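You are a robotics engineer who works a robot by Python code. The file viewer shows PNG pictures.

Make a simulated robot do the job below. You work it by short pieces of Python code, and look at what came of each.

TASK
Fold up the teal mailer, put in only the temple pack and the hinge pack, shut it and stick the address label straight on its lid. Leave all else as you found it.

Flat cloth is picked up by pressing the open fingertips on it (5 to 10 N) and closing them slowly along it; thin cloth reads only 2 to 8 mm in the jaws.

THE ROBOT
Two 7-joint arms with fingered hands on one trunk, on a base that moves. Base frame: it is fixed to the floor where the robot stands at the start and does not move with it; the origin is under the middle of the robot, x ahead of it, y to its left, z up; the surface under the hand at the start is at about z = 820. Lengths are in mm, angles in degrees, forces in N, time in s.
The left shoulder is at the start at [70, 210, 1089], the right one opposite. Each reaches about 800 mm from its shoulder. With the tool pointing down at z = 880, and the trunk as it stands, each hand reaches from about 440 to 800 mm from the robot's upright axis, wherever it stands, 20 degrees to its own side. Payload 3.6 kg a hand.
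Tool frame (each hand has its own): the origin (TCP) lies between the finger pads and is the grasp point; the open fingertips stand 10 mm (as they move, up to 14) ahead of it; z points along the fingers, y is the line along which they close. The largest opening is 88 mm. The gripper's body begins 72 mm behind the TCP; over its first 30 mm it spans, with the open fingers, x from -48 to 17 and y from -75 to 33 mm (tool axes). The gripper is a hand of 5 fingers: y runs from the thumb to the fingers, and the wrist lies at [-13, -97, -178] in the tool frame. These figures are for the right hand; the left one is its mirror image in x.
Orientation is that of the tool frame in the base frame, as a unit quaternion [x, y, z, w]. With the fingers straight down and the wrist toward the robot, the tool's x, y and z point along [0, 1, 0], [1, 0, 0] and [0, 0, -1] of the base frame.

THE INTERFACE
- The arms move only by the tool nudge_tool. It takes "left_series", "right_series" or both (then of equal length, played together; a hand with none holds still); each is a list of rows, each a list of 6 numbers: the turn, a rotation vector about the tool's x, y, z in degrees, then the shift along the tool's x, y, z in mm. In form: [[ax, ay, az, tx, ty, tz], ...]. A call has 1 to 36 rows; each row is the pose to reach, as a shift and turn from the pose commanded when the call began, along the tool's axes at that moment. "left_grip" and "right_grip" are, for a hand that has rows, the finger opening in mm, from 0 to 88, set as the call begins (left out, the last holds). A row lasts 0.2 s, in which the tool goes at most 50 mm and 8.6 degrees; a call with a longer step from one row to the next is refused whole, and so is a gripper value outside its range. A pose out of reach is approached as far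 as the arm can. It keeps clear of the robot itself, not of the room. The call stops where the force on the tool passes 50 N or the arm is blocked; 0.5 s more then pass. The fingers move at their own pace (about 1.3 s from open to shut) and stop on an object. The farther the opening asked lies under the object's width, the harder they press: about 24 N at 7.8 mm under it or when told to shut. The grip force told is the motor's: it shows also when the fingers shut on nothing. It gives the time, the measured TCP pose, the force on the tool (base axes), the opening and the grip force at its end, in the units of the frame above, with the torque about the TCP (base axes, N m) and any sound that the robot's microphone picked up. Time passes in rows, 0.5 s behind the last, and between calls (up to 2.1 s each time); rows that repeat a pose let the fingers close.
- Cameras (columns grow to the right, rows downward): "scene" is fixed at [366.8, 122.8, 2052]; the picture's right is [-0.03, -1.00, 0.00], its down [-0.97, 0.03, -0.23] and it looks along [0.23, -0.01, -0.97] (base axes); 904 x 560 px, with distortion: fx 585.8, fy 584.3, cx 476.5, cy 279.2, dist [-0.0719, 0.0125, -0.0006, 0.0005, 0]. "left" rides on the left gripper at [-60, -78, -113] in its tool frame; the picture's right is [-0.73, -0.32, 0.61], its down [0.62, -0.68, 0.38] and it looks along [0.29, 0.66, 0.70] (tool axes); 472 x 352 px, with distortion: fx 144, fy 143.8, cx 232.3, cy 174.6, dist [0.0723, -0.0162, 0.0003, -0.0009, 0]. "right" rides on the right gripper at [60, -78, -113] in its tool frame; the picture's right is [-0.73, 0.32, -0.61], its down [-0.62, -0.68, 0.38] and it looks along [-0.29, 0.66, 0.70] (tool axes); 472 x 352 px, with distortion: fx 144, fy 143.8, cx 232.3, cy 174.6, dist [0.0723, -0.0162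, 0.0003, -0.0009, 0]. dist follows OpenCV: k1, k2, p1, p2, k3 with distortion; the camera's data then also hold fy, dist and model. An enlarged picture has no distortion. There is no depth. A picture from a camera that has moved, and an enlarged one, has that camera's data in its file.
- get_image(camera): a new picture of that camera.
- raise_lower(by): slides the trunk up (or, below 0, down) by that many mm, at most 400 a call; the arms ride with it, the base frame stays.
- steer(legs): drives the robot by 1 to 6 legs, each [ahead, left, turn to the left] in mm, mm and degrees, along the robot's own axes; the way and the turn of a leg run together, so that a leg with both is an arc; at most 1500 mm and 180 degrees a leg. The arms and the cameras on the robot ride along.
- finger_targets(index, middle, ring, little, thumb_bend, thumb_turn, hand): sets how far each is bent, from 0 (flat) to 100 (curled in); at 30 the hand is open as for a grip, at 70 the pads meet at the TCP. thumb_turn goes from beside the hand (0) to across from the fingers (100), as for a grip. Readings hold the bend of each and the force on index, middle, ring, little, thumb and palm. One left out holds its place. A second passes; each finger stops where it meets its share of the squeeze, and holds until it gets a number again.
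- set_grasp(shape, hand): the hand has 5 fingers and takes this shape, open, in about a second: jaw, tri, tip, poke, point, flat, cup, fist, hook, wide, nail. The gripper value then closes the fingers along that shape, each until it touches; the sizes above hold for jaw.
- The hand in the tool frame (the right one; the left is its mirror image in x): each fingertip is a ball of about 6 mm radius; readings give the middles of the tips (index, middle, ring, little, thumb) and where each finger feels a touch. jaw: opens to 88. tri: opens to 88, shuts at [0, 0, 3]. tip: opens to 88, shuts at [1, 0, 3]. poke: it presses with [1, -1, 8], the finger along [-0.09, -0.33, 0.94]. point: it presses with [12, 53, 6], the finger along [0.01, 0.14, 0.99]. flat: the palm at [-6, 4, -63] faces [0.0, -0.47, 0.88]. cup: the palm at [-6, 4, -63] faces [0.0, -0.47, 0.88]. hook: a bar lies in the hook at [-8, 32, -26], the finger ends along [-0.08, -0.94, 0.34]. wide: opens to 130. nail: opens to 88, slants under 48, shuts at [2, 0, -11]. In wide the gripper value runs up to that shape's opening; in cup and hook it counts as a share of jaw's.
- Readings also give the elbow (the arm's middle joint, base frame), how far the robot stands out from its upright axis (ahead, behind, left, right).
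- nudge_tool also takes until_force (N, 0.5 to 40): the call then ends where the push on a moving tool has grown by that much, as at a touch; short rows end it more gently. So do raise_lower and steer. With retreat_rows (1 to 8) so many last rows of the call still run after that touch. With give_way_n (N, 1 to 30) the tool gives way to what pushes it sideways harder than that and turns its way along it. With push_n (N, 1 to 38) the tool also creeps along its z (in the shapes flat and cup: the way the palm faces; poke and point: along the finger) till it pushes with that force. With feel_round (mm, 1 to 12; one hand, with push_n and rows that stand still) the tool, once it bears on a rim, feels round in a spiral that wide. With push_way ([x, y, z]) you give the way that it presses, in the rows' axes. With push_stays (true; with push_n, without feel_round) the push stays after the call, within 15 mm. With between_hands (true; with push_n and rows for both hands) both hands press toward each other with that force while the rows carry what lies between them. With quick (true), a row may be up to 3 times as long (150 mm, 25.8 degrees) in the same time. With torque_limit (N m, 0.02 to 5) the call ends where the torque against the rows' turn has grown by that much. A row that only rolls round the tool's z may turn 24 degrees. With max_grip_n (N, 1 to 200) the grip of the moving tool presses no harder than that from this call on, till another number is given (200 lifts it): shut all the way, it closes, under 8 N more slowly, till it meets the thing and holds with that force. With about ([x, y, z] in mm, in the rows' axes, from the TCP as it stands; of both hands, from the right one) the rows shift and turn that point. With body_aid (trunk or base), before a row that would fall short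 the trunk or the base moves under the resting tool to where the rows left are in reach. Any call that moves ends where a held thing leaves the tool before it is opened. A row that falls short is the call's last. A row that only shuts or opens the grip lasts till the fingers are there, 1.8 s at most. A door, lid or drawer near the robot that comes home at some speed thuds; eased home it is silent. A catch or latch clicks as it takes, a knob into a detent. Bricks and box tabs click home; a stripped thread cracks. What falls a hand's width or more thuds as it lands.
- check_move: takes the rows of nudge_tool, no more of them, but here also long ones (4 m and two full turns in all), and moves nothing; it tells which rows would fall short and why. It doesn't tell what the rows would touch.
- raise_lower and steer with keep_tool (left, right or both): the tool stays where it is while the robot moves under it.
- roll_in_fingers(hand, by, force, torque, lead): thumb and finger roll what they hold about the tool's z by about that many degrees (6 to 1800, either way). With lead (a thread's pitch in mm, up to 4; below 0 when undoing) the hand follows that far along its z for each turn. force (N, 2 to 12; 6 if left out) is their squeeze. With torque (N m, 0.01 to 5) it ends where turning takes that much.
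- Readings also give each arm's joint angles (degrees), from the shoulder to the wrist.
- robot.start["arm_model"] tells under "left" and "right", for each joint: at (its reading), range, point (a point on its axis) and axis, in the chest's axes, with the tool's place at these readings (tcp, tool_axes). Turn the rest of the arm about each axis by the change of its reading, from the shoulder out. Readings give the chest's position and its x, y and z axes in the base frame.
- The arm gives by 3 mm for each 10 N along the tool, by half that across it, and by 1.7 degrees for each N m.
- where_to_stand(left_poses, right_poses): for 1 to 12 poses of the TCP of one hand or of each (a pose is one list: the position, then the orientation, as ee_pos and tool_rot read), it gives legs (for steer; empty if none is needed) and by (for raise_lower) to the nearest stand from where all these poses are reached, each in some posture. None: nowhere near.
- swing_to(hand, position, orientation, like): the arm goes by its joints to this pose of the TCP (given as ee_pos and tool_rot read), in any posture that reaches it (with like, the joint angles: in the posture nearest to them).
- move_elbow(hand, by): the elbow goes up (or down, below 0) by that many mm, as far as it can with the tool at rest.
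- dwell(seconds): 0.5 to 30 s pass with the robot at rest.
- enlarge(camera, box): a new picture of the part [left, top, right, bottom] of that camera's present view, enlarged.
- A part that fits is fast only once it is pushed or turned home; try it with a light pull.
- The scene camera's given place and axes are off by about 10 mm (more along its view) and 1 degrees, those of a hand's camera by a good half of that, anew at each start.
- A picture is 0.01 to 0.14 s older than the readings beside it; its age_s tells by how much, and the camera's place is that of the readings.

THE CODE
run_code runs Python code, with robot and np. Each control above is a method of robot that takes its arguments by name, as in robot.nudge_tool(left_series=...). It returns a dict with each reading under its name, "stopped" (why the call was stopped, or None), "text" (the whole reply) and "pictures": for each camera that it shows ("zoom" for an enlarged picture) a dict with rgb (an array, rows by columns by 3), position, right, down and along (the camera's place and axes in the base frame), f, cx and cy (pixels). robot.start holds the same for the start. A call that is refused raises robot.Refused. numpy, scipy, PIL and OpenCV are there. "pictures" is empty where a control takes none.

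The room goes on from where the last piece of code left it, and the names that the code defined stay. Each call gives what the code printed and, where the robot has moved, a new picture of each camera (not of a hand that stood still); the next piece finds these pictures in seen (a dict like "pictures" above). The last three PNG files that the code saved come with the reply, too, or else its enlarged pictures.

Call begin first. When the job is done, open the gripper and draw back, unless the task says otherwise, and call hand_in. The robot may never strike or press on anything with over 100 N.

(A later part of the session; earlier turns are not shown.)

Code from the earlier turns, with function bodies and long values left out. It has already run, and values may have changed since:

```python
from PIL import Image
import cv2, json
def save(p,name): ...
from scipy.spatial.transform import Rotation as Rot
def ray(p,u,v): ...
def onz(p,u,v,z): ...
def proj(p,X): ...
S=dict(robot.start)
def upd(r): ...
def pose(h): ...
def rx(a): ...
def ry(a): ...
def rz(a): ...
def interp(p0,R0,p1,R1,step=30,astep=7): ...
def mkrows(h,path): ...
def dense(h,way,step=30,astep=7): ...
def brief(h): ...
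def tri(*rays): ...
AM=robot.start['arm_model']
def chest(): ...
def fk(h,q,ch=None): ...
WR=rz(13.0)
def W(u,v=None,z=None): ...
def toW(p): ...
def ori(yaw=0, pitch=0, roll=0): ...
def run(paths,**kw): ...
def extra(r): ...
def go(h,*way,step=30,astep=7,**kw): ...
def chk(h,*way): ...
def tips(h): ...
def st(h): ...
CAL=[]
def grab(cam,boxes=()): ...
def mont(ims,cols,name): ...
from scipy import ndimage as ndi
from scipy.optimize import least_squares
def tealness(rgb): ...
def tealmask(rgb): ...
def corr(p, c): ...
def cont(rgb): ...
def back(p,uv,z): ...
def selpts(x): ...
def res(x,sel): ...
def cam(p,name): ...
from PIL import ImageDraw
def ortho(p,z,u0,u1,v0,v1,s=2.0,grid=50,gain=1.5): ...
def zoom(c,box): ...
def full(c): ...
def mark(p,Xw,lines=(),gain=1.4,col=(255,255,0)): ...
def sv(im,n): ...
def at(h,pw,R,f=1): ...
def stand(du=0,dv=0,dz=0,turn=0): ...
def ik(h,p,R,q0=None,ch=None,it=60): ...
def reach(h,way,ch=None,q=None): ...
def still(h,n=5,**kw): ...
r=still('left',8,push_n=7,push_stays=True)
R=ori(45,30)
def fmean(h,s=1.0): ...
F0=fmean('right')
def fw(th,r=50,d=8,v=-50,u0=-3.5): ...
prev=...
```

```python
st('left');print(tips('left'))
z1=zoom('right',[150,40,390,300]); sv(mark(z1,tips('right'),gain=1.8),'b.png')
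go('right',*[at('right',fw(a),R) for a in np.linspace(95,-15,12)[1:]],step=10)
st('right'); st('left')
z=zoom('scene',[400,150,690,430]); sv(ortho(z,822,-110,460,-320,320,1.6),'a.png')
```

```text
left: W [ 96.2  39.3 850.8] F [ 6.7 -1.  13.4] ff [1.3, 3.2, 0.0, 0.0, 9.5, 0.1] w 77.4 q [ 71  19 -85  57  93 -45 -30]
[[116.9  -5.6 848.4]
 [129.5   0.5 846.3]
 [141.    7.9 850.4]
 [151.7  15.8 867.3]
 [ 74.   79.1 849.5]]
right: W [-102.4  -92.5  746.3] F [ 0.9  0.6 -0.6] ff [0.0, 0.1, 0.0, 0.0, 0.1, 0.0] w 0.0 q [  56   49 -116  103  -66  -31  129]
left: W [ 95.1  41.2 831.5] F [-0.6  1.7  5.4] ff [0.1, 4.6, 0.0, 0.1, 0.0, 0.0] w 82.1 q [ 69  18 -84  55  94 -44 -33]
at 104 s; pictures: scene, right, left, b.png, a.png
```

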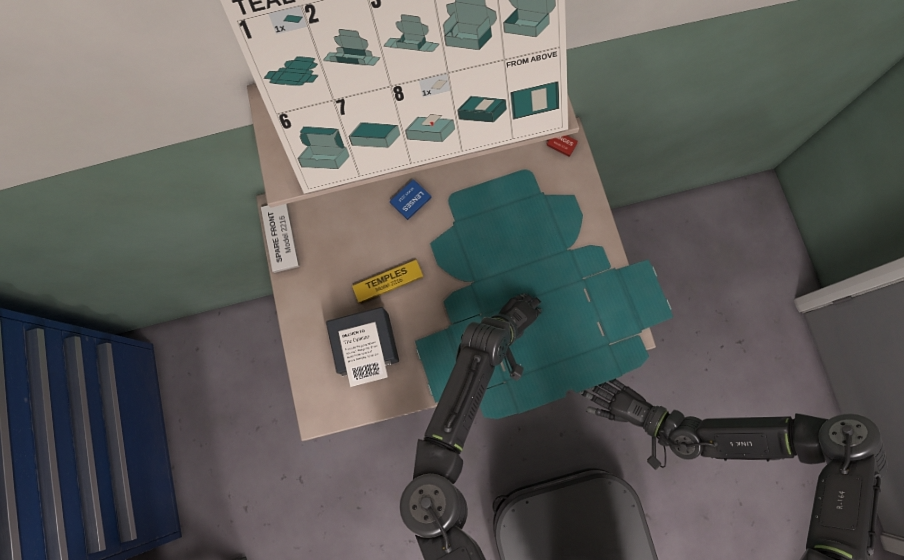

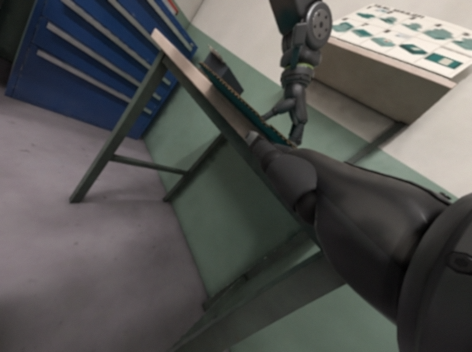

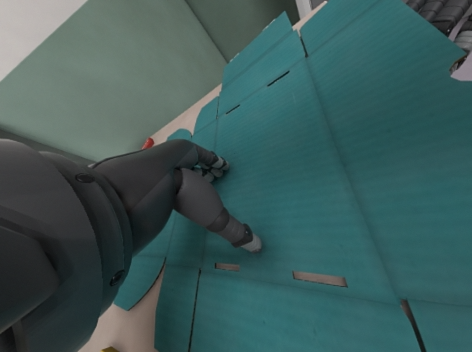

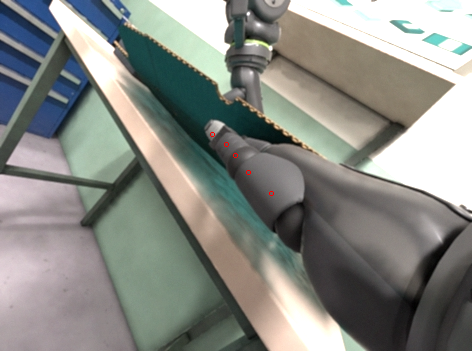

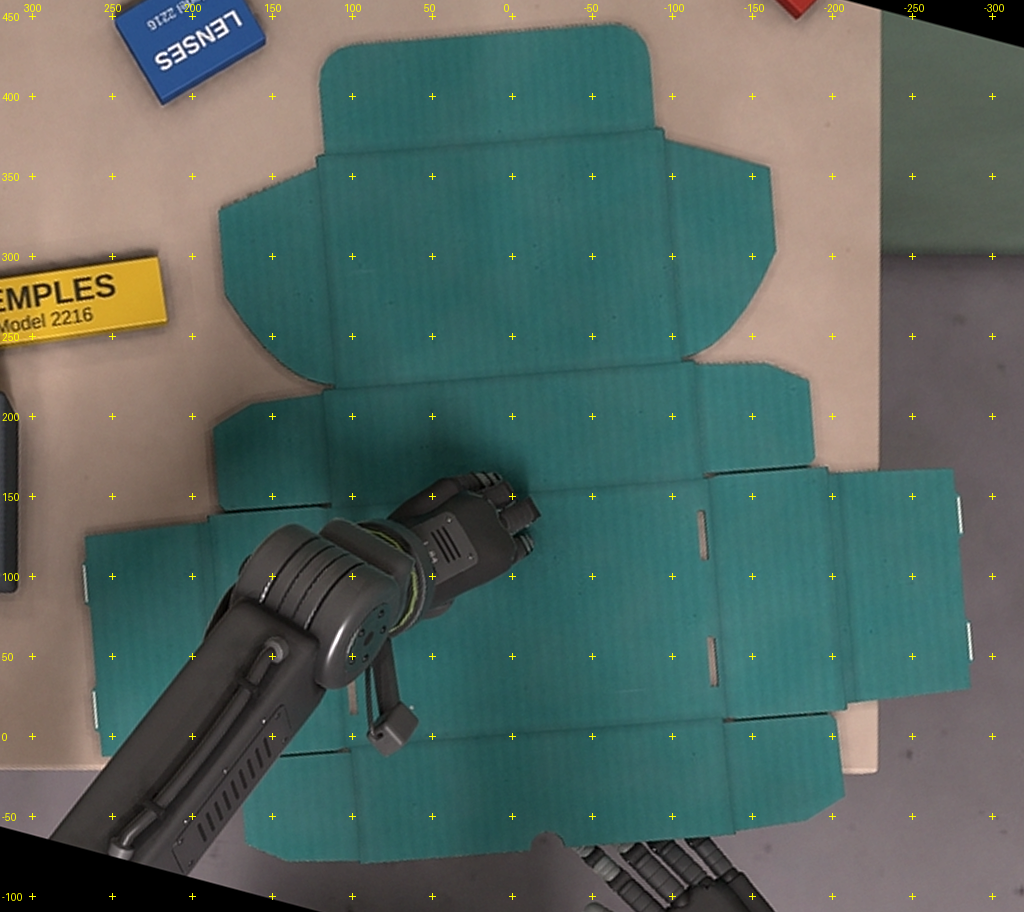

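```python
BX=dict(u=0.5,v=-15.5,yaw=4.6,z=821.5,F=0,B=0,L=0,T=0,FL=0,FR=0,BL=0,BR=0,LL=0,LR=0,SL=0,SR=0,TL=0,TR=0,IL=0,IR=0)
def frames(b):
    # each panel: (origin, e_out, e_along, inner normal) in W
    Rb=rz(b['yaw']);o=np.array([b['u'],b['v'],b['z']]);ex,ey,ez=Rb.T
    def hinge(o,out,n,al,ang):
        t=np.radians(ang);return (o,out*np.cos(t)+n*np.sin(t),al,n*np.cos(t)-out*np.sin(t))
    f={'floor':(o,ex,ey,ez)}
    f['F']=hinge(o,-ex,ez,ey,b['F']);f['B']=hinge(o+150.5*ex,ex,ez,ey,b['B'])
    B=f['B'];f['L']=hinge(B[0]+74*B[1],B[1],B[3],ey,b['L']);L=f['L'];f['T']=hinge(L[0]+145.4*L[1],L[1],L[3],ey,b['T'])
    for s,k in((1,'L'),(-1,'R')):
        for w,hw in(('F',116.5),('B',116.5),('L',108.4)):
            P=f[w];f[w+k]=hinge(P[0]+s*hw*ey,s*ey,P[3],P[1],b[w+k])
        f['S'+k]=P=hinge(o+s*119*ey,s*ey,ez,ex,b['S'+k])
        f['T'+k]=P=hinge(P[0]+74.6*P[1],P[1],P[3],ex,b['T'+k])
        f['I'+k]=hinge(P[0]+6.5*P[1],P[1],P[3],ex,b['I'+k])
    return f
EAR=[(0,2),(67,2),(70,5),(70,54),(46,67),(0,69.5)]
POLY={'floor':[(0,-119),(150.5,-119),(150.5,119),(0,119)],'F':[(0,-116.5),(72.3,-116.5),(72.3,-10),(65,-7),(62,0),(65,7),(72.3,10),(72.3,116.5),(0,116.5)],
'B':[(0,-116.5),(74,-116.5),(74,116.5),(0,116.5)],'L':[(0,-108.4),(145.4,-108.4),(145.4,108.4),(0,108.4)],
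'T':[(0,-103.5),(46,-103.5),(62,-97),(68.6,-83),(68.6,83),(62,97),(46,103.5),(0,103.5)]}
for k in 'LR':
    POLY['F'+k]=EAR;POLY['B'+k]=EAR;POLY['L'+k]=[(0,2),(18,8),(35,22),(50,40),(64,63),(64,117),(0,139)]
    POLY['S'+k]=[(0,-.5),(74.6,-.5),(74.6,151),(0,151)];POLY['T'+k]=[(0,3),(6.5,3),(6.5,147),(0,147)];POLY['I'+k]=[(0,3),(71.5,6),(71.5,144.5),(0,147)]
def pp(k,r,s,d=0,b=None):
    o,e1,e2,n=frames(b or BX)[k];return o+r*e1+s*e2+d*n
def wire(b=None,keys=None):
    b=b or BX;f=frames(b);out=[]
    for k,P in POLY.items():
        if keys and k not in keys: continue
        o,e1,e2,n=f[k];out.append([o+r*e1+s*e2 for r,s in P+P[:1]])
    o,e1,e2,n=f['floor']
    for s in(1,-1):
        for a0,a1 in((21,52),(100,130.5)): out.append([o+a*e1+s*c*e2 for a,c in((a0,110.5),(a1,110.5),(a1,115.5),(a0,115.5),(a0,110.5))])
    return out
def boxzoom(c='scene',pad=25,keys=None):
    p=full(c);uv=proj(p,W(np.vstack(wire(keys=keys))));H,Wd=p['rgb'].shape[:2]
    return zoom(c,[max(0,uv[:,0].min()-pad),max(0,uv[:,1].min()-pad),min(Wd,uv[:,0].max()+pad),min(H,uv[:,1].max()+pad)])
def onW(p,u,v,z): return toW(onz(p,u,v,z))
def triW(*obs):
    X,e=tri(*[ray(p,u,v) for p,u,v in obs]);return toW(X),e
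def fitbox(obs,keys,b=None):
    # obs: (picture,u,v,panel,r,s)
    b=dict(b or BX)
    def f(x):
        b.update(zip(keys,x));return np.concatenate([proj(p,W(pp(k,r,s,0,b)))[0]-(u,v) for p,u,v,k,r,s in obs])
    o=least_squares(f,[b[k] for k in keys]);f(o.x);print({k:round(float(b[k]),1) for k in keys},'res',np.round(o.fun,1));return b
z=boxzoom(); sv(mark(z,[],wire()),'a.png'); zl=full('left'); sv(cv2.resize(mark(zl,[],wire()),None,fx=2,fy=2),'b.png')
zr=zoom('right',[130,20,330,180]); sv(cv2.resize(mark(zr,[],wire()),None,fx=2,fy=2),'c.png')
```

```text
at 104 s; pictures: a.png, b.png, c.png
```

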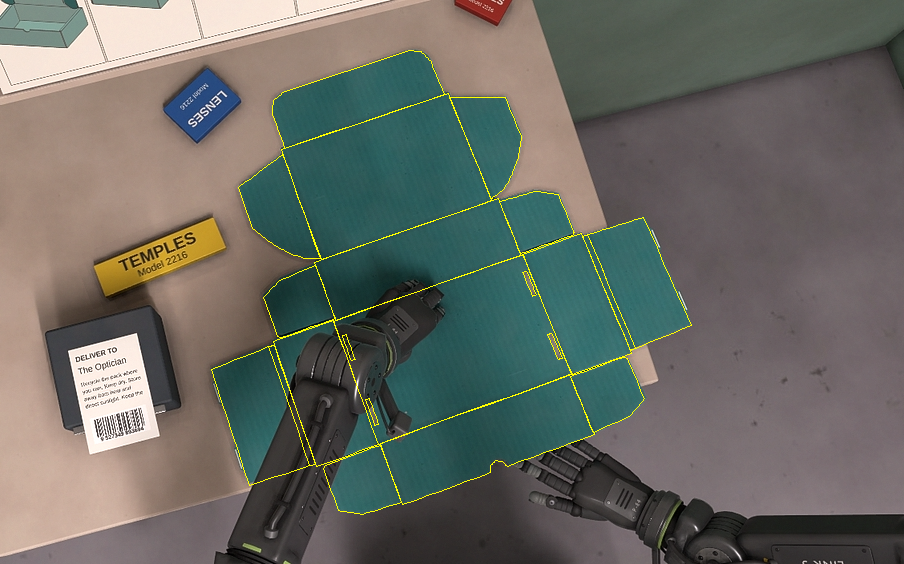

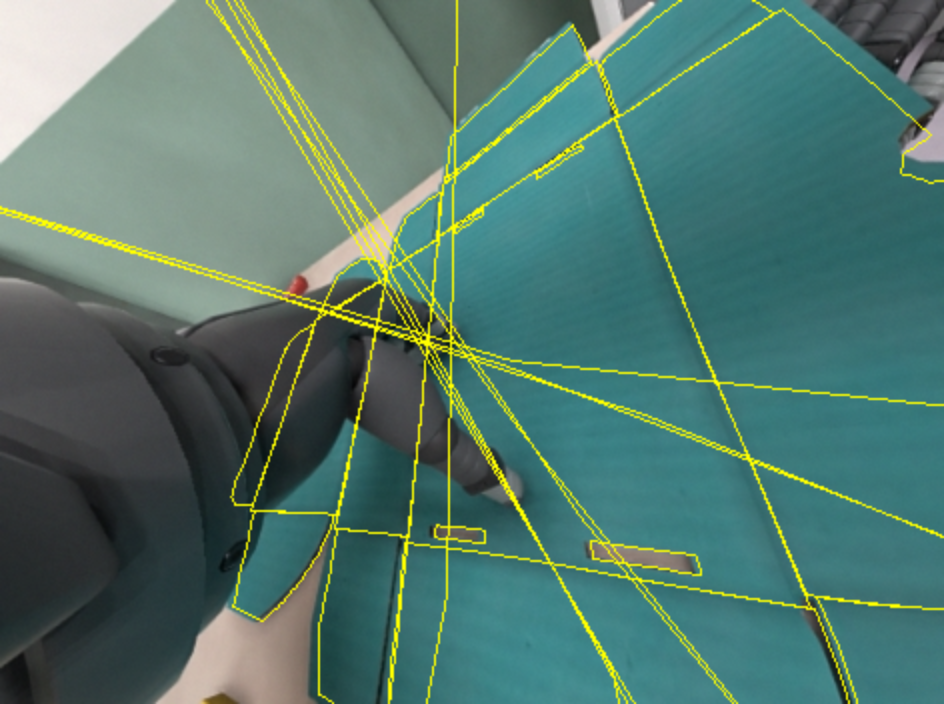

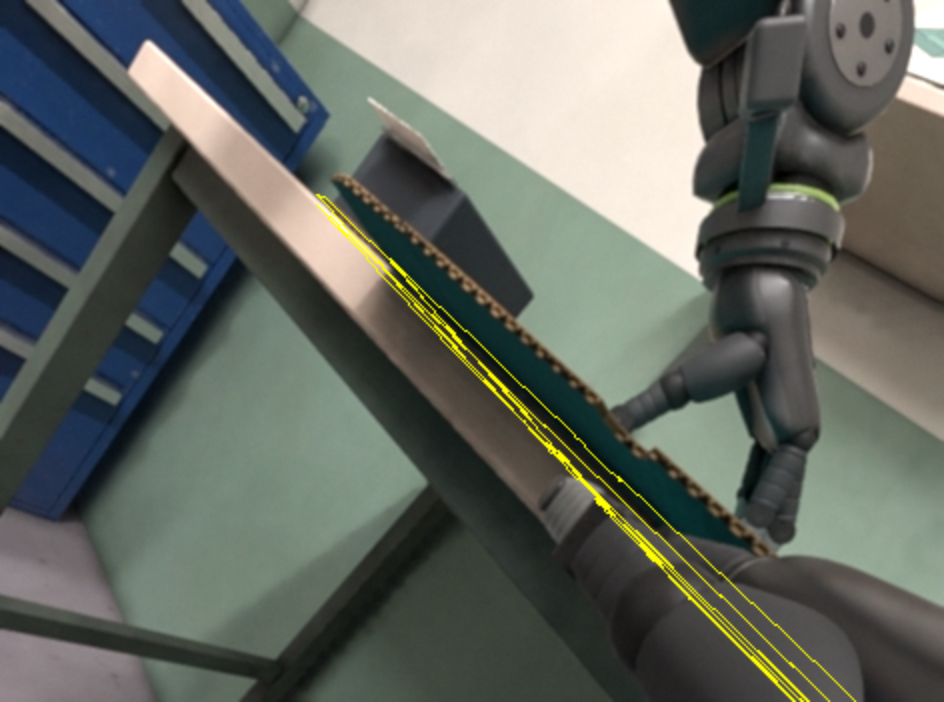

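```python
def mark(p,Xw,lines=(),gain=1.4,col=(255,255,0)):
    I=Image.fromarray(np.clip(p['rgb']*gain,0,255).astype(np.uint8));d=ImageDraw.Draw(I)
    def vis(X):
        D=X-p['position'];return D@p['along']/np.linalg.norm(D,axis=1)>0.38
    if len(Xw):
        X=W(np.atleast_2d(Xw))
        for (u,v),ok in zip(proj(p,X),vis(X)):
            if ok: d.ellipse([u-2,v-2,u+2,v+2],outline=(255,0,0))
    for L in lines:
        L=np.array(L,float); Q=np.vstack([np.linspace(a,b,8) for a,b in zip(L[:-1],L[1:])]); X=W(Q); uv=proj(p,X); ok=vis(X)
        for i in range(len(X)-1):
            if ok[i] and ok[i+1]: d.line([tuple(uv[i]),tuple(uv[i+1])],fill=col)
    return np.array(I)
def big(p,s=2):
    q=dict(p);q['rgb']=cv2.resize(p['rgb'],None,fx=s,fy=s,interpolation=cv2.INTER_CUBIC);q['f']=p['f']*s;q['cx']=(p['cx']+.5)*s-.5;q['cy']=(p['cy']+.5)*s-.5
    if 'fy' in p:q['fy']=p['fy']*s
    return q
def Bp(a,b,h): return rz(BX['yaw'])@np.array([a,b,0.])+[BX['u'],BX['v'],822+h]
def bo(yaw=0,pitch=0,roll=0): return ori(yaw+BX['yaw'],pitch,roll)
def toB(pw): return (np.array(pw)-[BX['u'],BX['v'],822])@rz(BX['yaw'])
def up(h,dz,**kw): return go(h,(pose(h)[0]+[0,0,dz],None),**kw)
BX['F']=10
up('left',20,left_grip=75)
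RL=bo(-88,1.2)
print(chk('left',(W(Bp(35,10,35)),RL),(W(Bp(35,10,8)),RL)))
go('left',(W(Bp(35,10,35)),RL),(W(Bp(35,10,16)),RL)); st('left')
r=go('left',(W(Bp(35,10,0)),RL),step=1,until_force=12); st('left'); print(toB(tips('left')),S.get('left_touch'))
print(fmean('left'))
```

```text
every row is in reach
left: W [ 33.7  -4.8 836.4] F [ 0.3 -0.6 -0.8] ff [0.0, 0.0, 0.0, 0.1, 0.0, 0.1] w 75.8 q [ 67  18 -82  62 100 -52 -51]
STOPPED: stopped in row 12 (left hand): the force on the tool changed by as much as was asked; the commanded pose now lies on the row's line, as far along as the tool got
left: W [ 36.8  -4.4 832.4] F [-1.1  0.7  3.5] ff [0.0, 2.2, 0.0, 0.0, 0.8, 0.0] w 75.3 q [ 67  18 -82  61 100 -53 -52]
[[ 33.5 -34.9   7.3]
 [ 47.3 -35.4   8.4]
 [ 61.  -35.3  10.6]
 [ 74.7 -34.1  25.2]
 [ 36.4  52.1   7.3]] [None, [7.5, 45.2, 9.2], None, None, [-0.9, -45.3, 8.0]]
[ 0.6 -1.7  2.1]
at 110 s; pictures: scene, left
```

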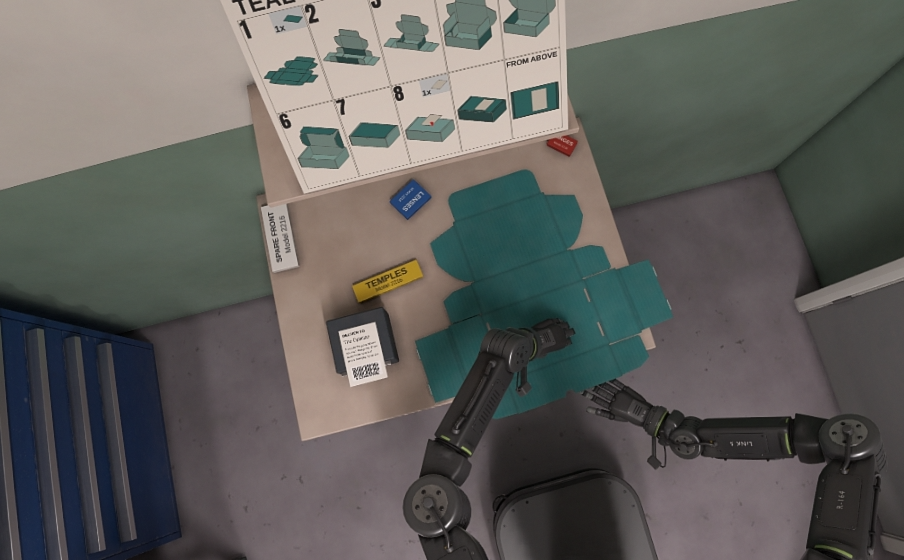

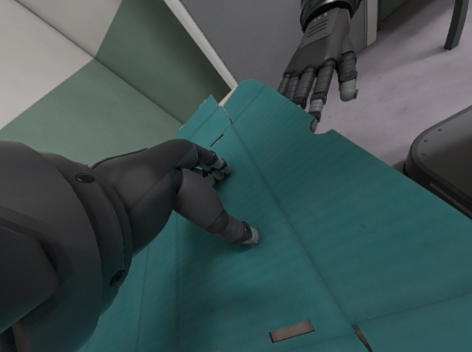

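```python
def nud(h,dw,n=3,**kw):
    # shift of the commanded pose by dw (W axes)
    R0=pose(h)[1];t=R0.T@WR@np.array(dw,float)
    return upd(robot.nudge_tool(**{h+'_series':[[0,0,0]+list(map(float,t*i/n)) for i in range(1,n+1)]},**kw))
nud('left',(0,0,-4)); st('left'); print(fmean('left'))
R=bo(42,30)
def fwB(th,r=52,d=9,b=0):
    t=np.radians(th); return Bp(-r*np.cos(t)-d*np.sin(t),b,r*np.sin(t)-d*np.cos(t))
go('right',at('right',fwB(-12),R),step=10); F0=fmean('right')
prev=-12
for th in (20,40,60):
    rr=go('right',*[at('right',fwB(a),R) for a in np.linspace(prev,th,6)[1:]],step=6); prev=th
    print(th,fmean('right')-F0,S['right_finger forces'],S.get('right_touch'),'L',np.array(S['left_force'])@WR,toW(S['left_ee_pos']))
    if rr['stopped']: break
b=dict(BX,F=60)
sv(mark(big(full('left')),tips('right'),wire(b,['floor','F'])),'a.png')
```

```text
left: W [ 34.3  -0.6 833.7] F [-0.7  2.5 13.4] ff [0.0, 4.1, 0.1, 0.0, 8.5, 0.0] w 70.5 q [ 67  18 -82  61 100 -53 -52]
[-0.7  0.8 11.2]
20 [ 2.  -0.9 -2.7] [0.0, 3.3, 0.0, 0.0, 0.1, 0.0] [None, [-10.2, 81.1, -33.1], None, None, None] L [-0.2 -0.4 12.5] [ 34.6  -3.6 833. ]
40 [-0.6 -1.6 -3.9] [0.0, 2.1, 3.1, 0.0, 0.0, 0.0] [None, [-13.4, 97.8, -19.5], [-31.6, 88.0, -20.5], None, None] L [ 0.2 -1.1 12.4] [ 34.8  -3.7 833. ]
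60 [-2.5 -2.  -4.7] [0.0, 0.0, 5.5, 0.0, 0.1, 0.0] [None, None, [-32.1, 88.5, -19.6], None, None] L [ 2.6  0.1 11.4] [ 36.6  -3.2 831.7]
at 124 s; pictures: scene, right, a.png
```

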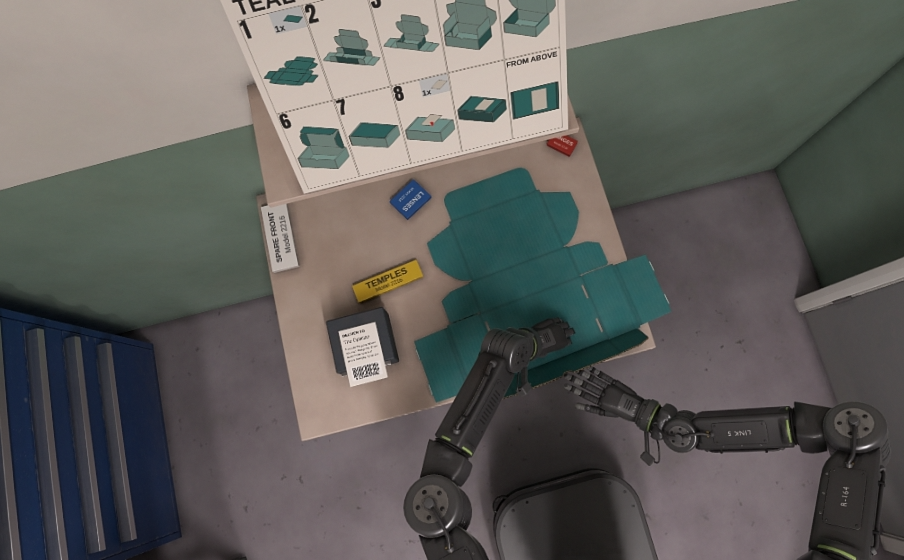

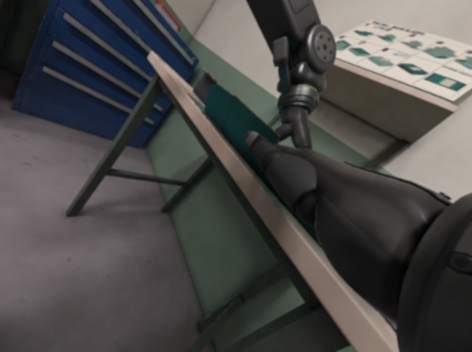

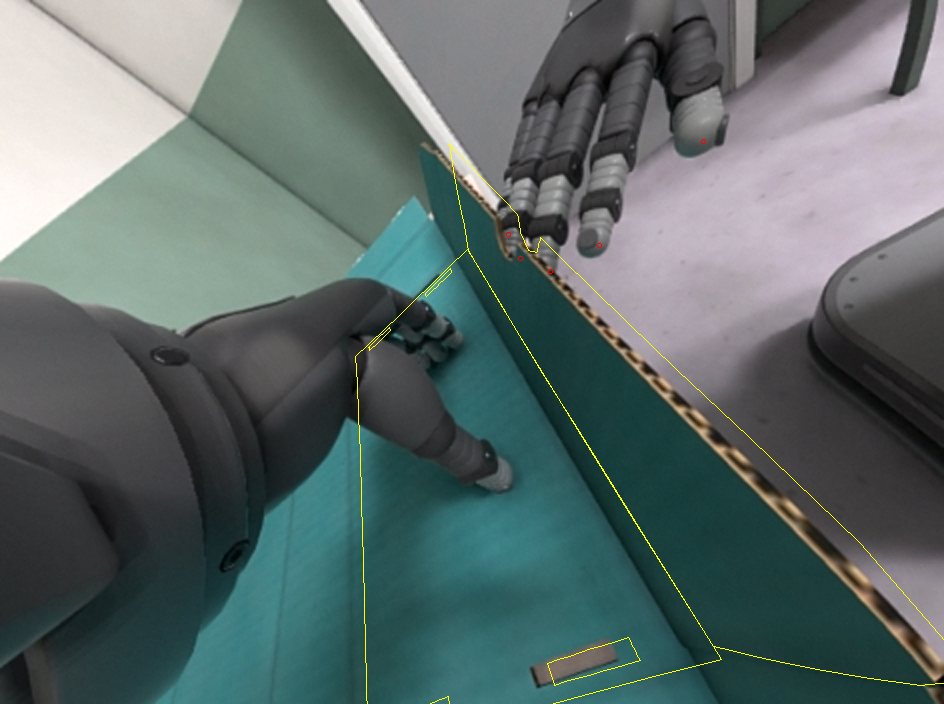

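```python
BX.update(u=4,v=-14,yaw=5.5)
prev=60
for th,r_ in ((75,50),(90,48)):
    rr=go('right',*[at('right',fwB(a,r_),R) for a in np.linspace(prev,th,4)[1:]],step=6); prev=th
    print(th,fmean('right')-F0,S['right_finger forces'],'L',np.array(S['left_force'])@WR,toW(S['left_ee_pos']))
    if rr['stopped']: break
p1=big(full('left')); sv(mark(p1,tips('right'),wire(dict(BX,F=90),['floor','F'])),'a.png')
for th in (80,70,60,50,35,15):
    go('right',at('right',fwB(th,50),R),step=6)
    print(th,fmean('right')-F0,S['right_finger forces'])
p2=big(full('left')); sv(mark(p2,tips('right'),wire(dict(BX,F=60),['floor','F'])),'b.png')
z=zoom('scene',[400,240,690,430]); sv(mark(z,[],wire(dict(BX,F=60))),'c.png')
```

```text
75 [-2.  -0.7 -0.4] [0.0, 0.0, 3.0, 0.1, 0.1, 0.0] L [ 1.7 -0.5 11.8] [ 36.4  -2.7 831.8]
90 [-2.2 -0.8  1.9] [0.1, 0.1, 3.6, 0.0, 0.0, 0.1] L [2.5 1.  9.9] [ 36.5  -2.9 831.6]
80 [-1.  -1.9 -0.2] [0.1, 0.0, 2.0, 0.0, 0.1, 0.0]
70 [ 0.3 -1.1  1.1] [0.0, 0.0, 1.0, 0.0, 0.0, 0.1]
60 [ 1.7 -1.2  0.5] [0.1, 0.0, 0.0, 0.0, 0.0, 0.1]
50 [ 0.8 -1.  -0.5] [0.0, 0.0, 0.1, 0.1, 0.0, 0.0]
35 [ 1.5 -0.   0.1] [0.1, 0.0, 0.0, 0.0, 0.0, 0.0]
15 [ 1.4 -1.6  0.6] [0.0, 0.0, 0.1, 0.0, 0.0, 0.0]
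at 142 s; pictures: scene, right, a.png, b.png, c.png
```

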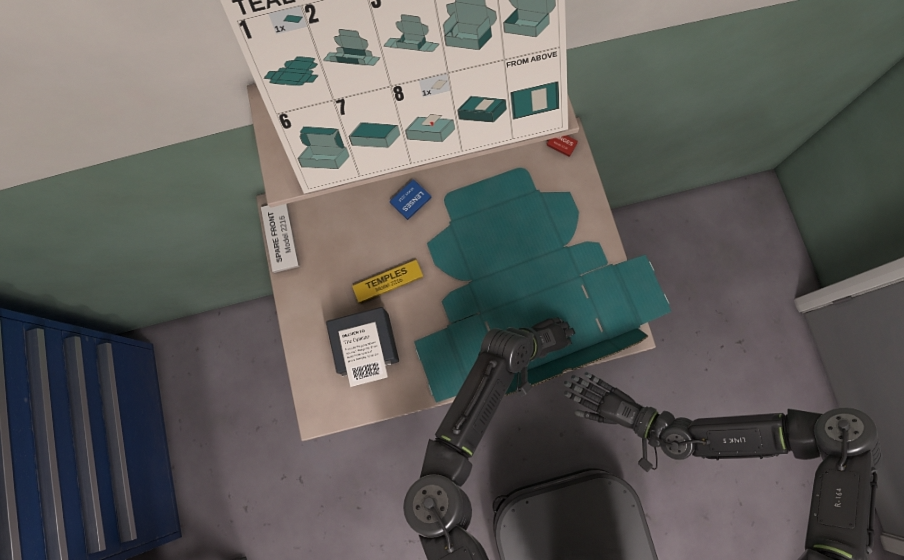

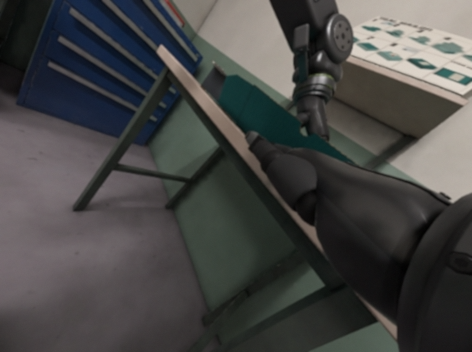

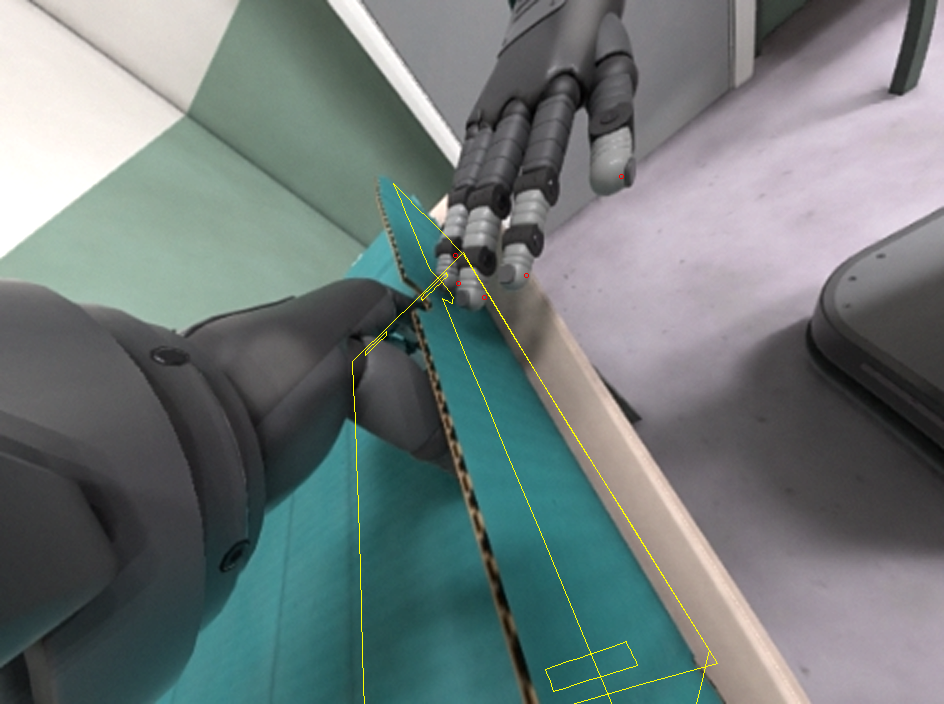

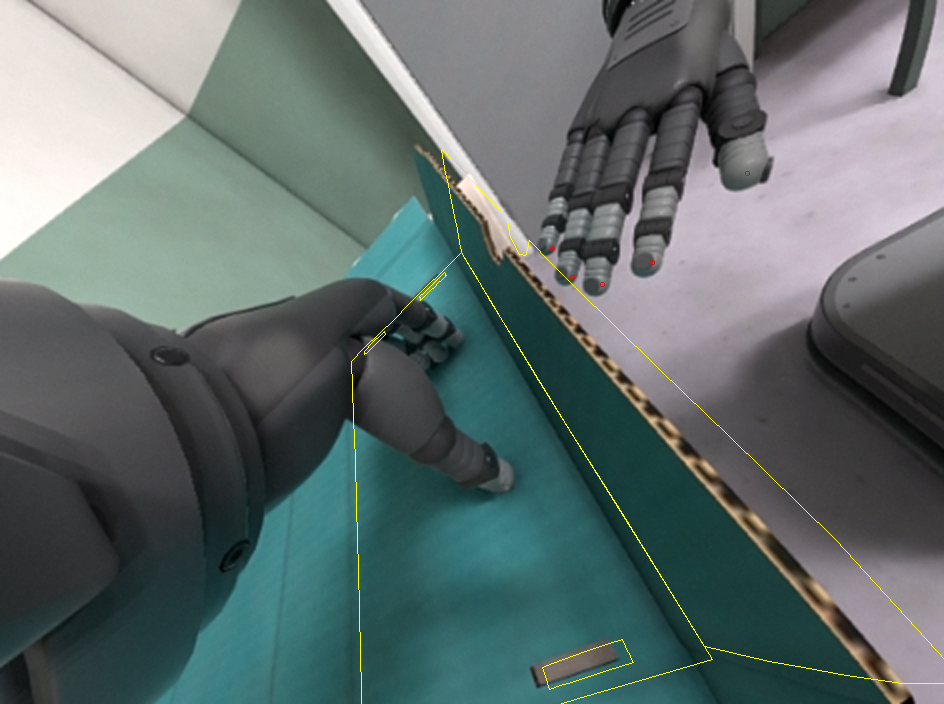

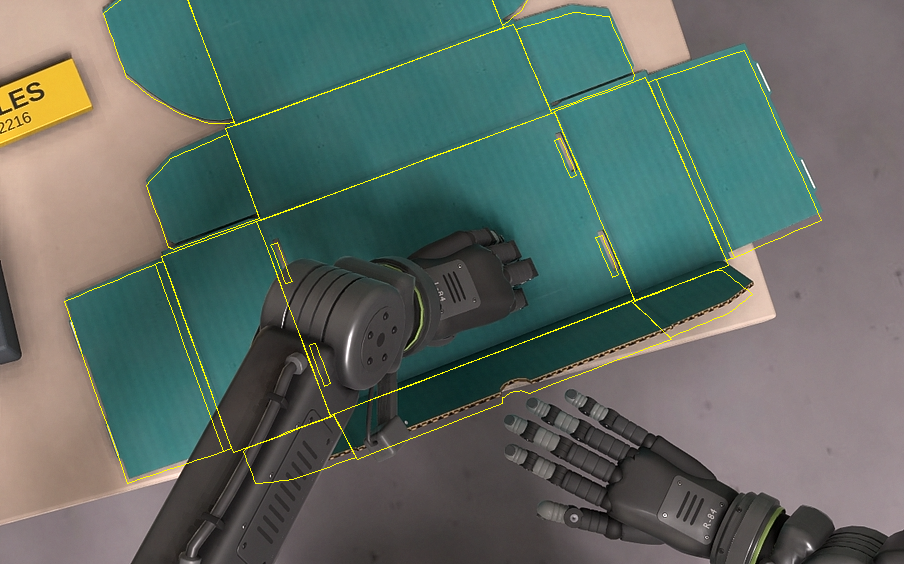

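```python
def sdpoly(Pt,Q):
    A=Q;Bq=np.roll(Q,-1,0);E=Bq-A
    D=Pt[:,None]-A[None];t=np.clip((D*E).sum(-1)/((E*E).sum(-1)+1e-9),0,1)
    d=np.linalg.norm(D-t[...,None]*E,axis=-1).min(1)
    c=((A[None,:,1]>Pt[:,None,1])!=(Bq[None,:,1]>Pt[:,None,1]))&(Pt[:,None,0]<A[None,:,0]+(Pt[:,None,1]-A[None,:,1])*E[None,:,0]/(E[None,:,1]+1e-12))
    return np.where(c.sum(1)%2==1,-d,d)
def edgepts(p,n=500):
    m=ndi.binary_opening(tealmask(p['rgb']),iterations=1); m=ndi.binary_fill_holes(m)
    lab,k=ndi.label(m); cnt=np.bincount(lab.ravel()); m=(cnt>600)[lab]&(lab>0)
    cs,_=cv2.findContours(m.astype(np.uint8),cv2.RETR_LIST,cv2.CHAIN_APPROX_NONE)
    Pt=np.vstack([c[:,0] for c in cs]).astype(float);H,Wd=m.shape
    Pt=Pt[(Pt[:,0]>2)&(Pt[:,1]>2)&(Pt[:,0]<Wd-3)&(Pt[:,1]<H-3)]
    return Pt[::max(1,len(Pt)//n)]
def autofit(ps,keys,b=None,scales=(8,3,1.2)):
    b=dict(b or BX); ps=ps if isinstance(ps,list) else [ps]; Es=[edgepts(p) for p in ps]; x0=np.array([b[k] for k in keys],float)
    def f(x):
        b.update(zip(keys,map(float,x)));ws=wire(b)[:len(POLY)];out=[]
        for p,E in zip(ps,Es):
            ds=[]
            for L in ws:
                X=W(np.array(L[:-1]))
                if ((X-p['position'])@p['along']).min()<5: continue
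                ds.append(sdpoly(E,proj(p,X)))
            out.append(np.min(ds,0)+0.4)
        return np.r_[np.concatenate(out),(x-x0)*0.02]
    x=x0.copy()
    for fs in scales: x=least_squares(f,x,loss='cauchy',f_scale=fs,max_nfev=25,diff_step=None).x
    e=f(x);print({k:round(b[k],1) for k in keys},'inl',round(float((abs(e)<2).mean()),2));return b
z=boxzoom()
BX=autofit(z,['u','v','yaw','F'],dict(BX,F=66))
sv(mark(z,[],wire()),'a.png')
for p,uv in((p1,[(415,315),(470,520),(520,690)]),(p2,[(507,254),(700,480),(895,700)])):
    best=min(np.arange(50,120,0.5),key=lambda a:sum(np.linalg.norm(np.cross((lambda o,d:(np.cross(d,WR@frames(BX)['F'][2])/np.linalg.norm(np.cross(d,WR@frames(BX)['F'][2])))@(W(pp('F',72.3,0,0,dict(BX,F=a)))-o)*np.array([1,0,0]))(*ray(p,u,v)),[0,1,0])) for u,v in uv));print(best)
```

```text
{'u': 8.6, 'v': -16.3, 'yaw': 5.9, 'F': 64.9} inl 0.78
98.5
63.5
at 142 s; pictures: a.png
```

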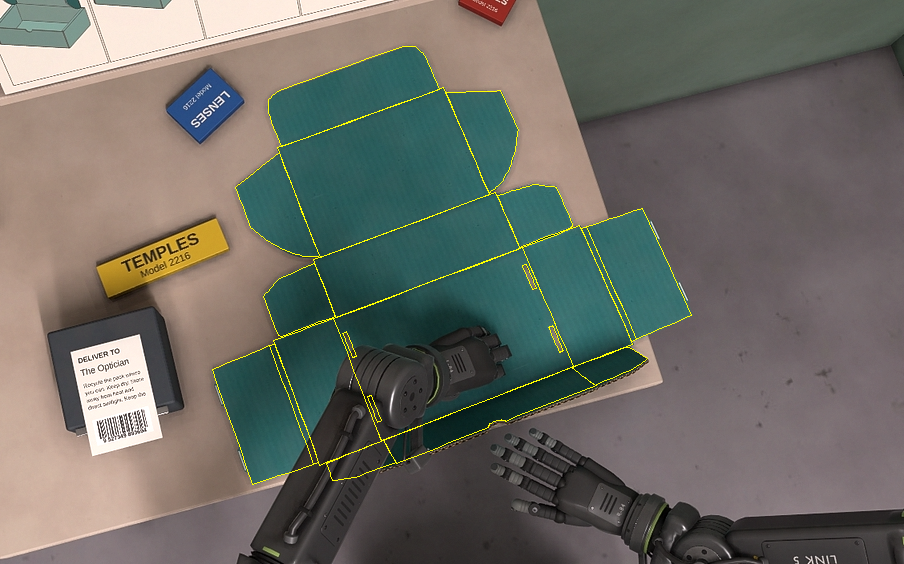

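```python
def hold(h,a,b,R,zc=10.4,press=4.5,via=35,**kw):
    go(h,(W(Bp(a,b,via)),R),(W(Bp(a,b,zc+3)),R),step=15,**kw)
    go(h,(W(Bp(a,b,zc-press)),R),step=2); st(h)
up('left',20,left_grip=75)
RL=bo(-88,1.2)
hold('left',88,5,RL)
R=bo(35,30)
print(np.round((np.array(S['right_fingertips'])@R.T)@WR@rz(BX['yaw']),1))
go('right',at('right',fwB(50,55,11),R),step=10); F0=fmean('right')
def sweep(h,fn,a0,a1,R,f=1,da=6,step=8):
    n=max(1,int(np.ceil(abs(a1-a0)/da)))
    return go(h,*[at(h,fn(a),R(a) if callable(R) else R,f) for a in np.linspace(a0,a1,n+1)[1:]],step=step)
fn=lambda a:fwB(a,55-(a-60)*0.12,11)
prev=50
for th in (90,105,120):
    rr=sweep('right',fn,prev,th,R); prev=th
    print(th,fmean('right',0.5)-F0,S['right_finger forces'],'L',np.array(S['left_force'])@WR,toW(S['left_ee_pos']))
    if rr['stopped']: break
z=boxzoom(); b1=autofit(z,['u','v','yaw'],dict(BX,F=120)); p1=big(full('left')); sv(mark(p1,tips('right'),wire(b1,['floor','F'])),'a.png')
sweep('right',fn,120,55,R)
z=boxzoom(); BX=autofit(z,['u','v','yaw','F'],dict(b1,F=85)); p2=big(full('left')); sv(mark(p2,tips('right'),wire(BX,['floor','F'])),'b.png'); sv(mark(z,[],wire()),'c.png')
```

```text
STOPPED: stopped in row 1 (left hand): the held thing left the tool; the commanded pose is now the measured one
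left: W [ 96.2  -2.6 831. ] F [ 2.  -0.1  8.6] ff [0.0, 4.0, 0.1, 0.0, 4.7, 0.1] w 75.7 q [ 69   1 -74  25 104 -60 -72]
[[ 43.2  42.   59.2]
 [ 61.4  32.   58. ]
 [ 65.7  13.3  55.9]
 [ 58.6 -14.9  55. ]
 [ -1.8  39.5  58.8]]
90 [-2.9  0.4 -0.6] [0.0, 0.1, 3.0, 0.0, 0.0, 0.0] L [ 2.4 -1.2 11.4] [ 95.5  -3.  831.9]
105 [-2.  -0.2  2.4] [0.0, 0.1, 3.2, 0.0, 0.1, 0.0] L [ 2.7 -0.5  9.2] [ 95.5  -3.  831.8]
120 [-3.1 -0.7  4.3] [0.0, 0.0, 4.0, 0.0, 0.0, 0.0] L [2.3 0.2 8.8] [ 96.5  -2.6 831.3]
{'u': 8.8, 'v': -16.3, 'yaw': 5.9} inl 0.6
{'u': 8.7, 'v': -16.3, 'yaw': 5.9, 'F': 85.4} inl 0.77
at 159 s; pictures: scene, right, left, a.png, b.png, c.png
```

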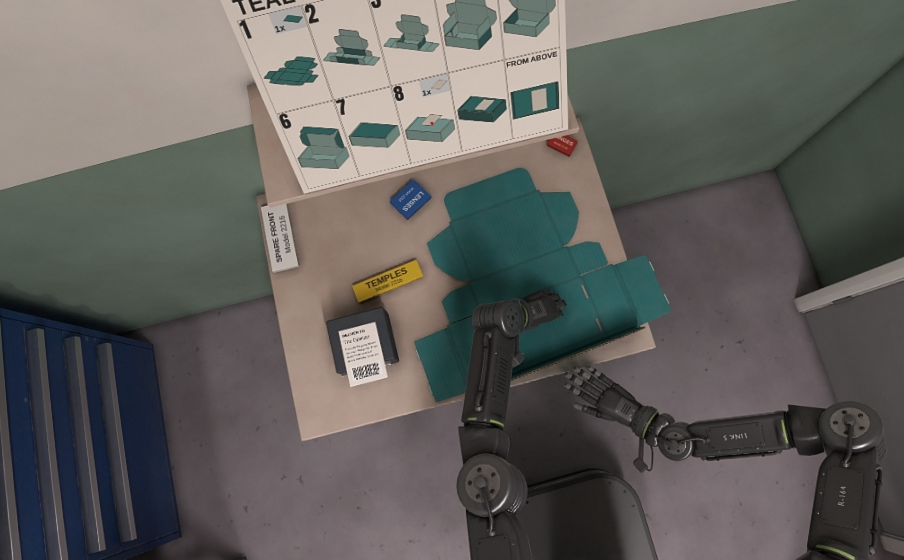

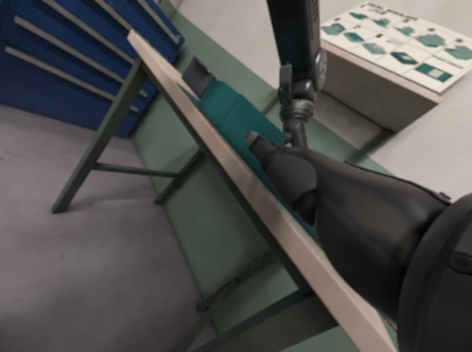

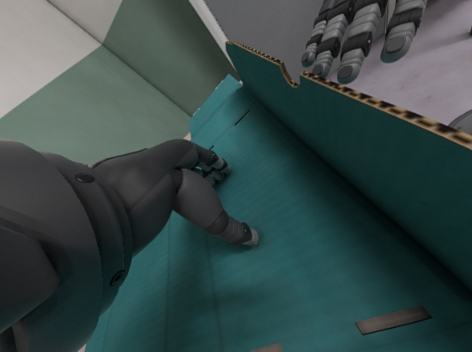

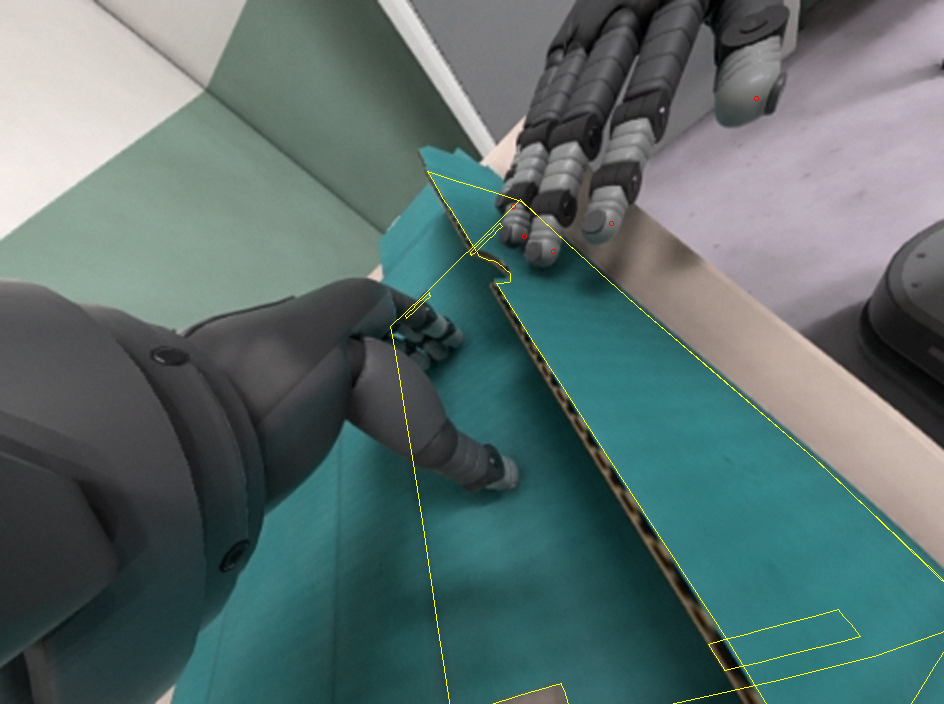

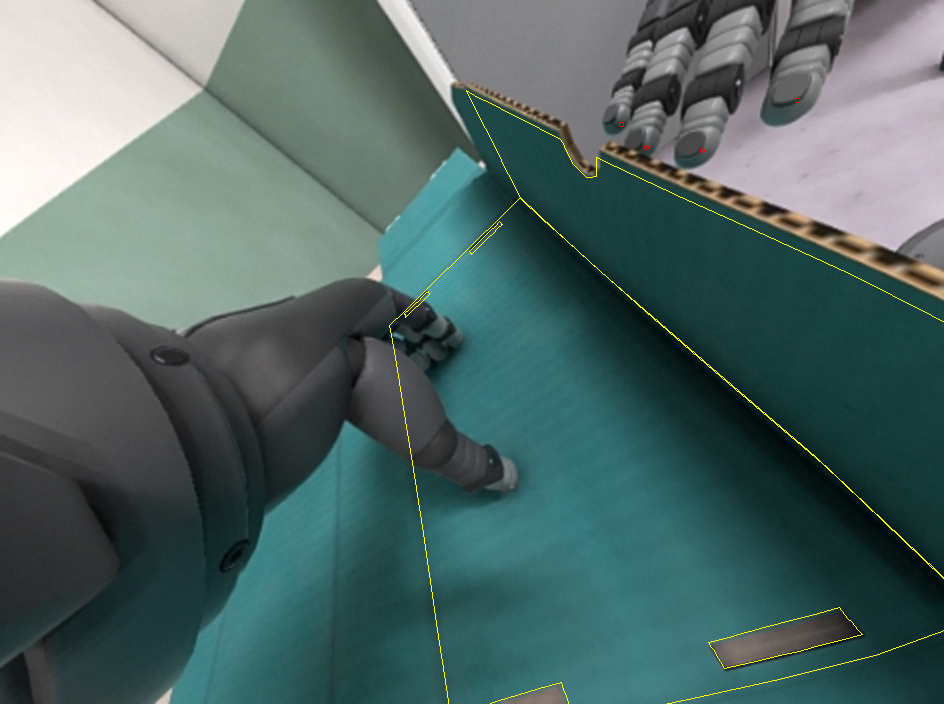

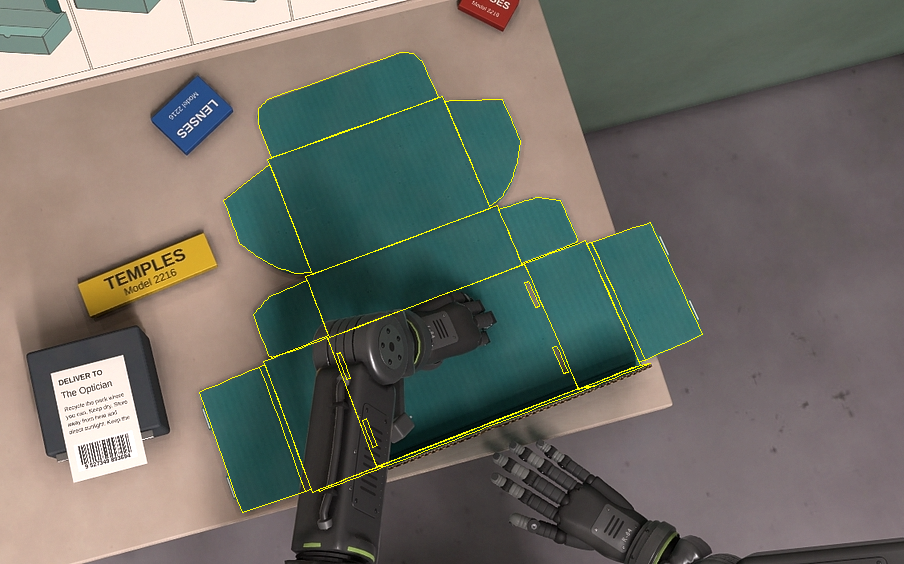

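```python
def up(h,dz,**kw):
    tgt=(pose(h)[0]+[0,0,dz],pose(h)[1])
    for i in range(3):
        r=go(h,tgt,step=10,**kw)
        if not r['stopped']: break
    return r
def edge_angle(p,uvs,key,panel,r,lo,hi,b=None):
    # angle at which the line r=const of a panel passes through the picked pixels
    b=dict(b or BX);best=[]
    for a in np.arange(lo,hi,0.25):
        b[key]=a;o,e1,e2,n=frames(b)[panel];e=0
        for u,v in uvs:
            c,d=ray(p,u,v);nn=np.cross(d,WR@e2);e+=(nn/np.linalg.norm(nn)@(W(o+r*e1)-c))**2
        best.append((e,a))
    return min(best)[1]
print(edge_angle(p2,[(604,156),(800,245),(940,305)],'F','F',72.3,60,120))
sweep('right',fn,55,126,R); print(fmean('right',0.5)-F0)
sweep('right',fn,126,50,R)
z=boxzoom(); BX=autofit(z,['u','v','yaw','F'],dict(BX,F=89)); p2=big(full('left')); sv(mark(p2,tips('right'),wire(BX,['floor','F'])),'b.png')
```

```text
84.5
[-3.2 -0.1  0.7]
{'u': 9.1, 'v': -16.4, 'yaw': 5.9, 'F': 89.0} inl 0.66
at 165 s; pictures: scene, right, b.png
```

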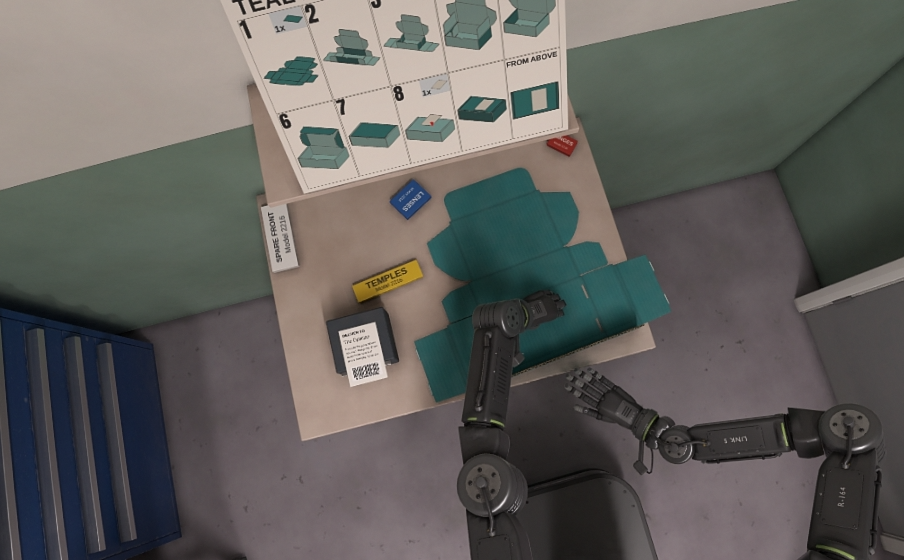

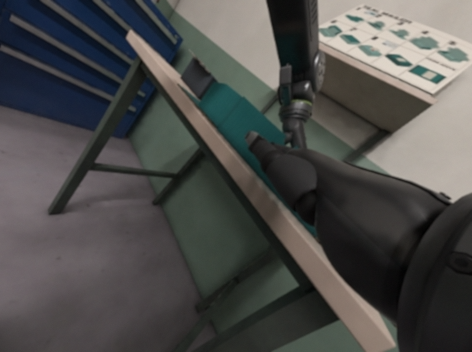

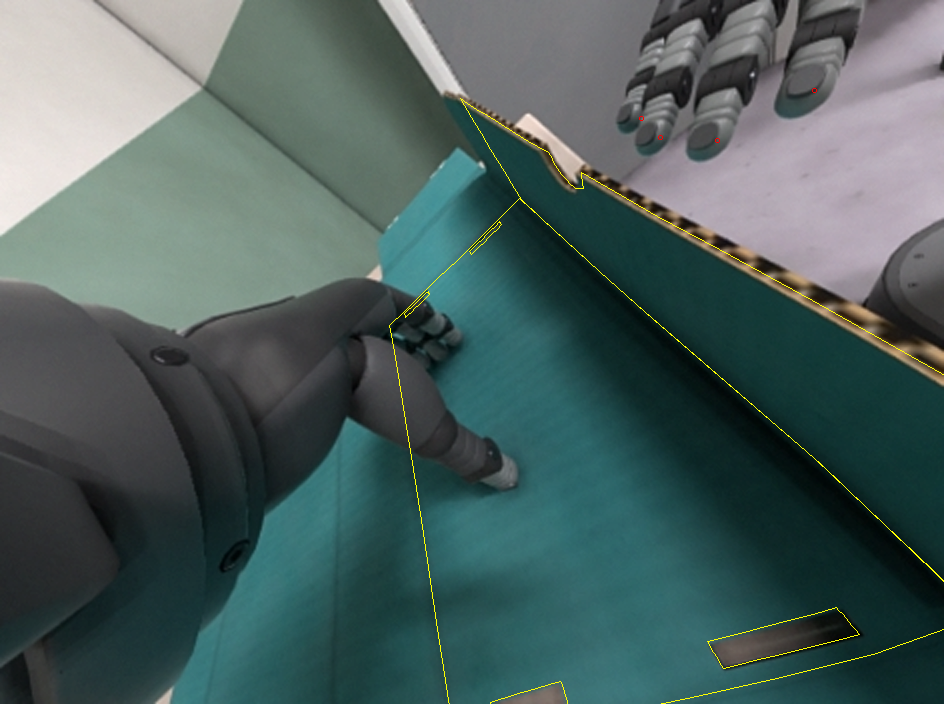

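```python
BX['F']=90
go('right',at('right',(-110,-150,930),ori(45,30)),at('right',(-90,-300,980),ori(60,25)))
up('left',25,left_grip=60); go('left',(W(40,90,960),ori(-30,5)))
z=zoom('scene',[250,110,690,450]); sv(ortho(z,832,-60,540,-260,520,1.5),'a.png'); ZS=z
# packs: triangulate heights
zr=CAL[6][2][1]
print([ (i,c[0]) for i,c in enumerate(CAL)])
sv(big(cam(CAL[6][2][1],'right'))['rgb'],'b.png')
sv(mark(zoom('scene',[300,240,440,400]),[]),'c.png')
print(S['robot x, y, heading'],toW(S['chest position']))
```

```text
[(0, 'left'), (1, 'right'), (2, 'left'), (3, 'left'), (4, 'left'), (5, 'right'), (6, 'right'), (7, 'right')]
[-59.5, -161.3, 12.9] [-537.2    0.  1184.3]
at 174 s; pictures: scene, right, left, a.png, b.png, c.png
```

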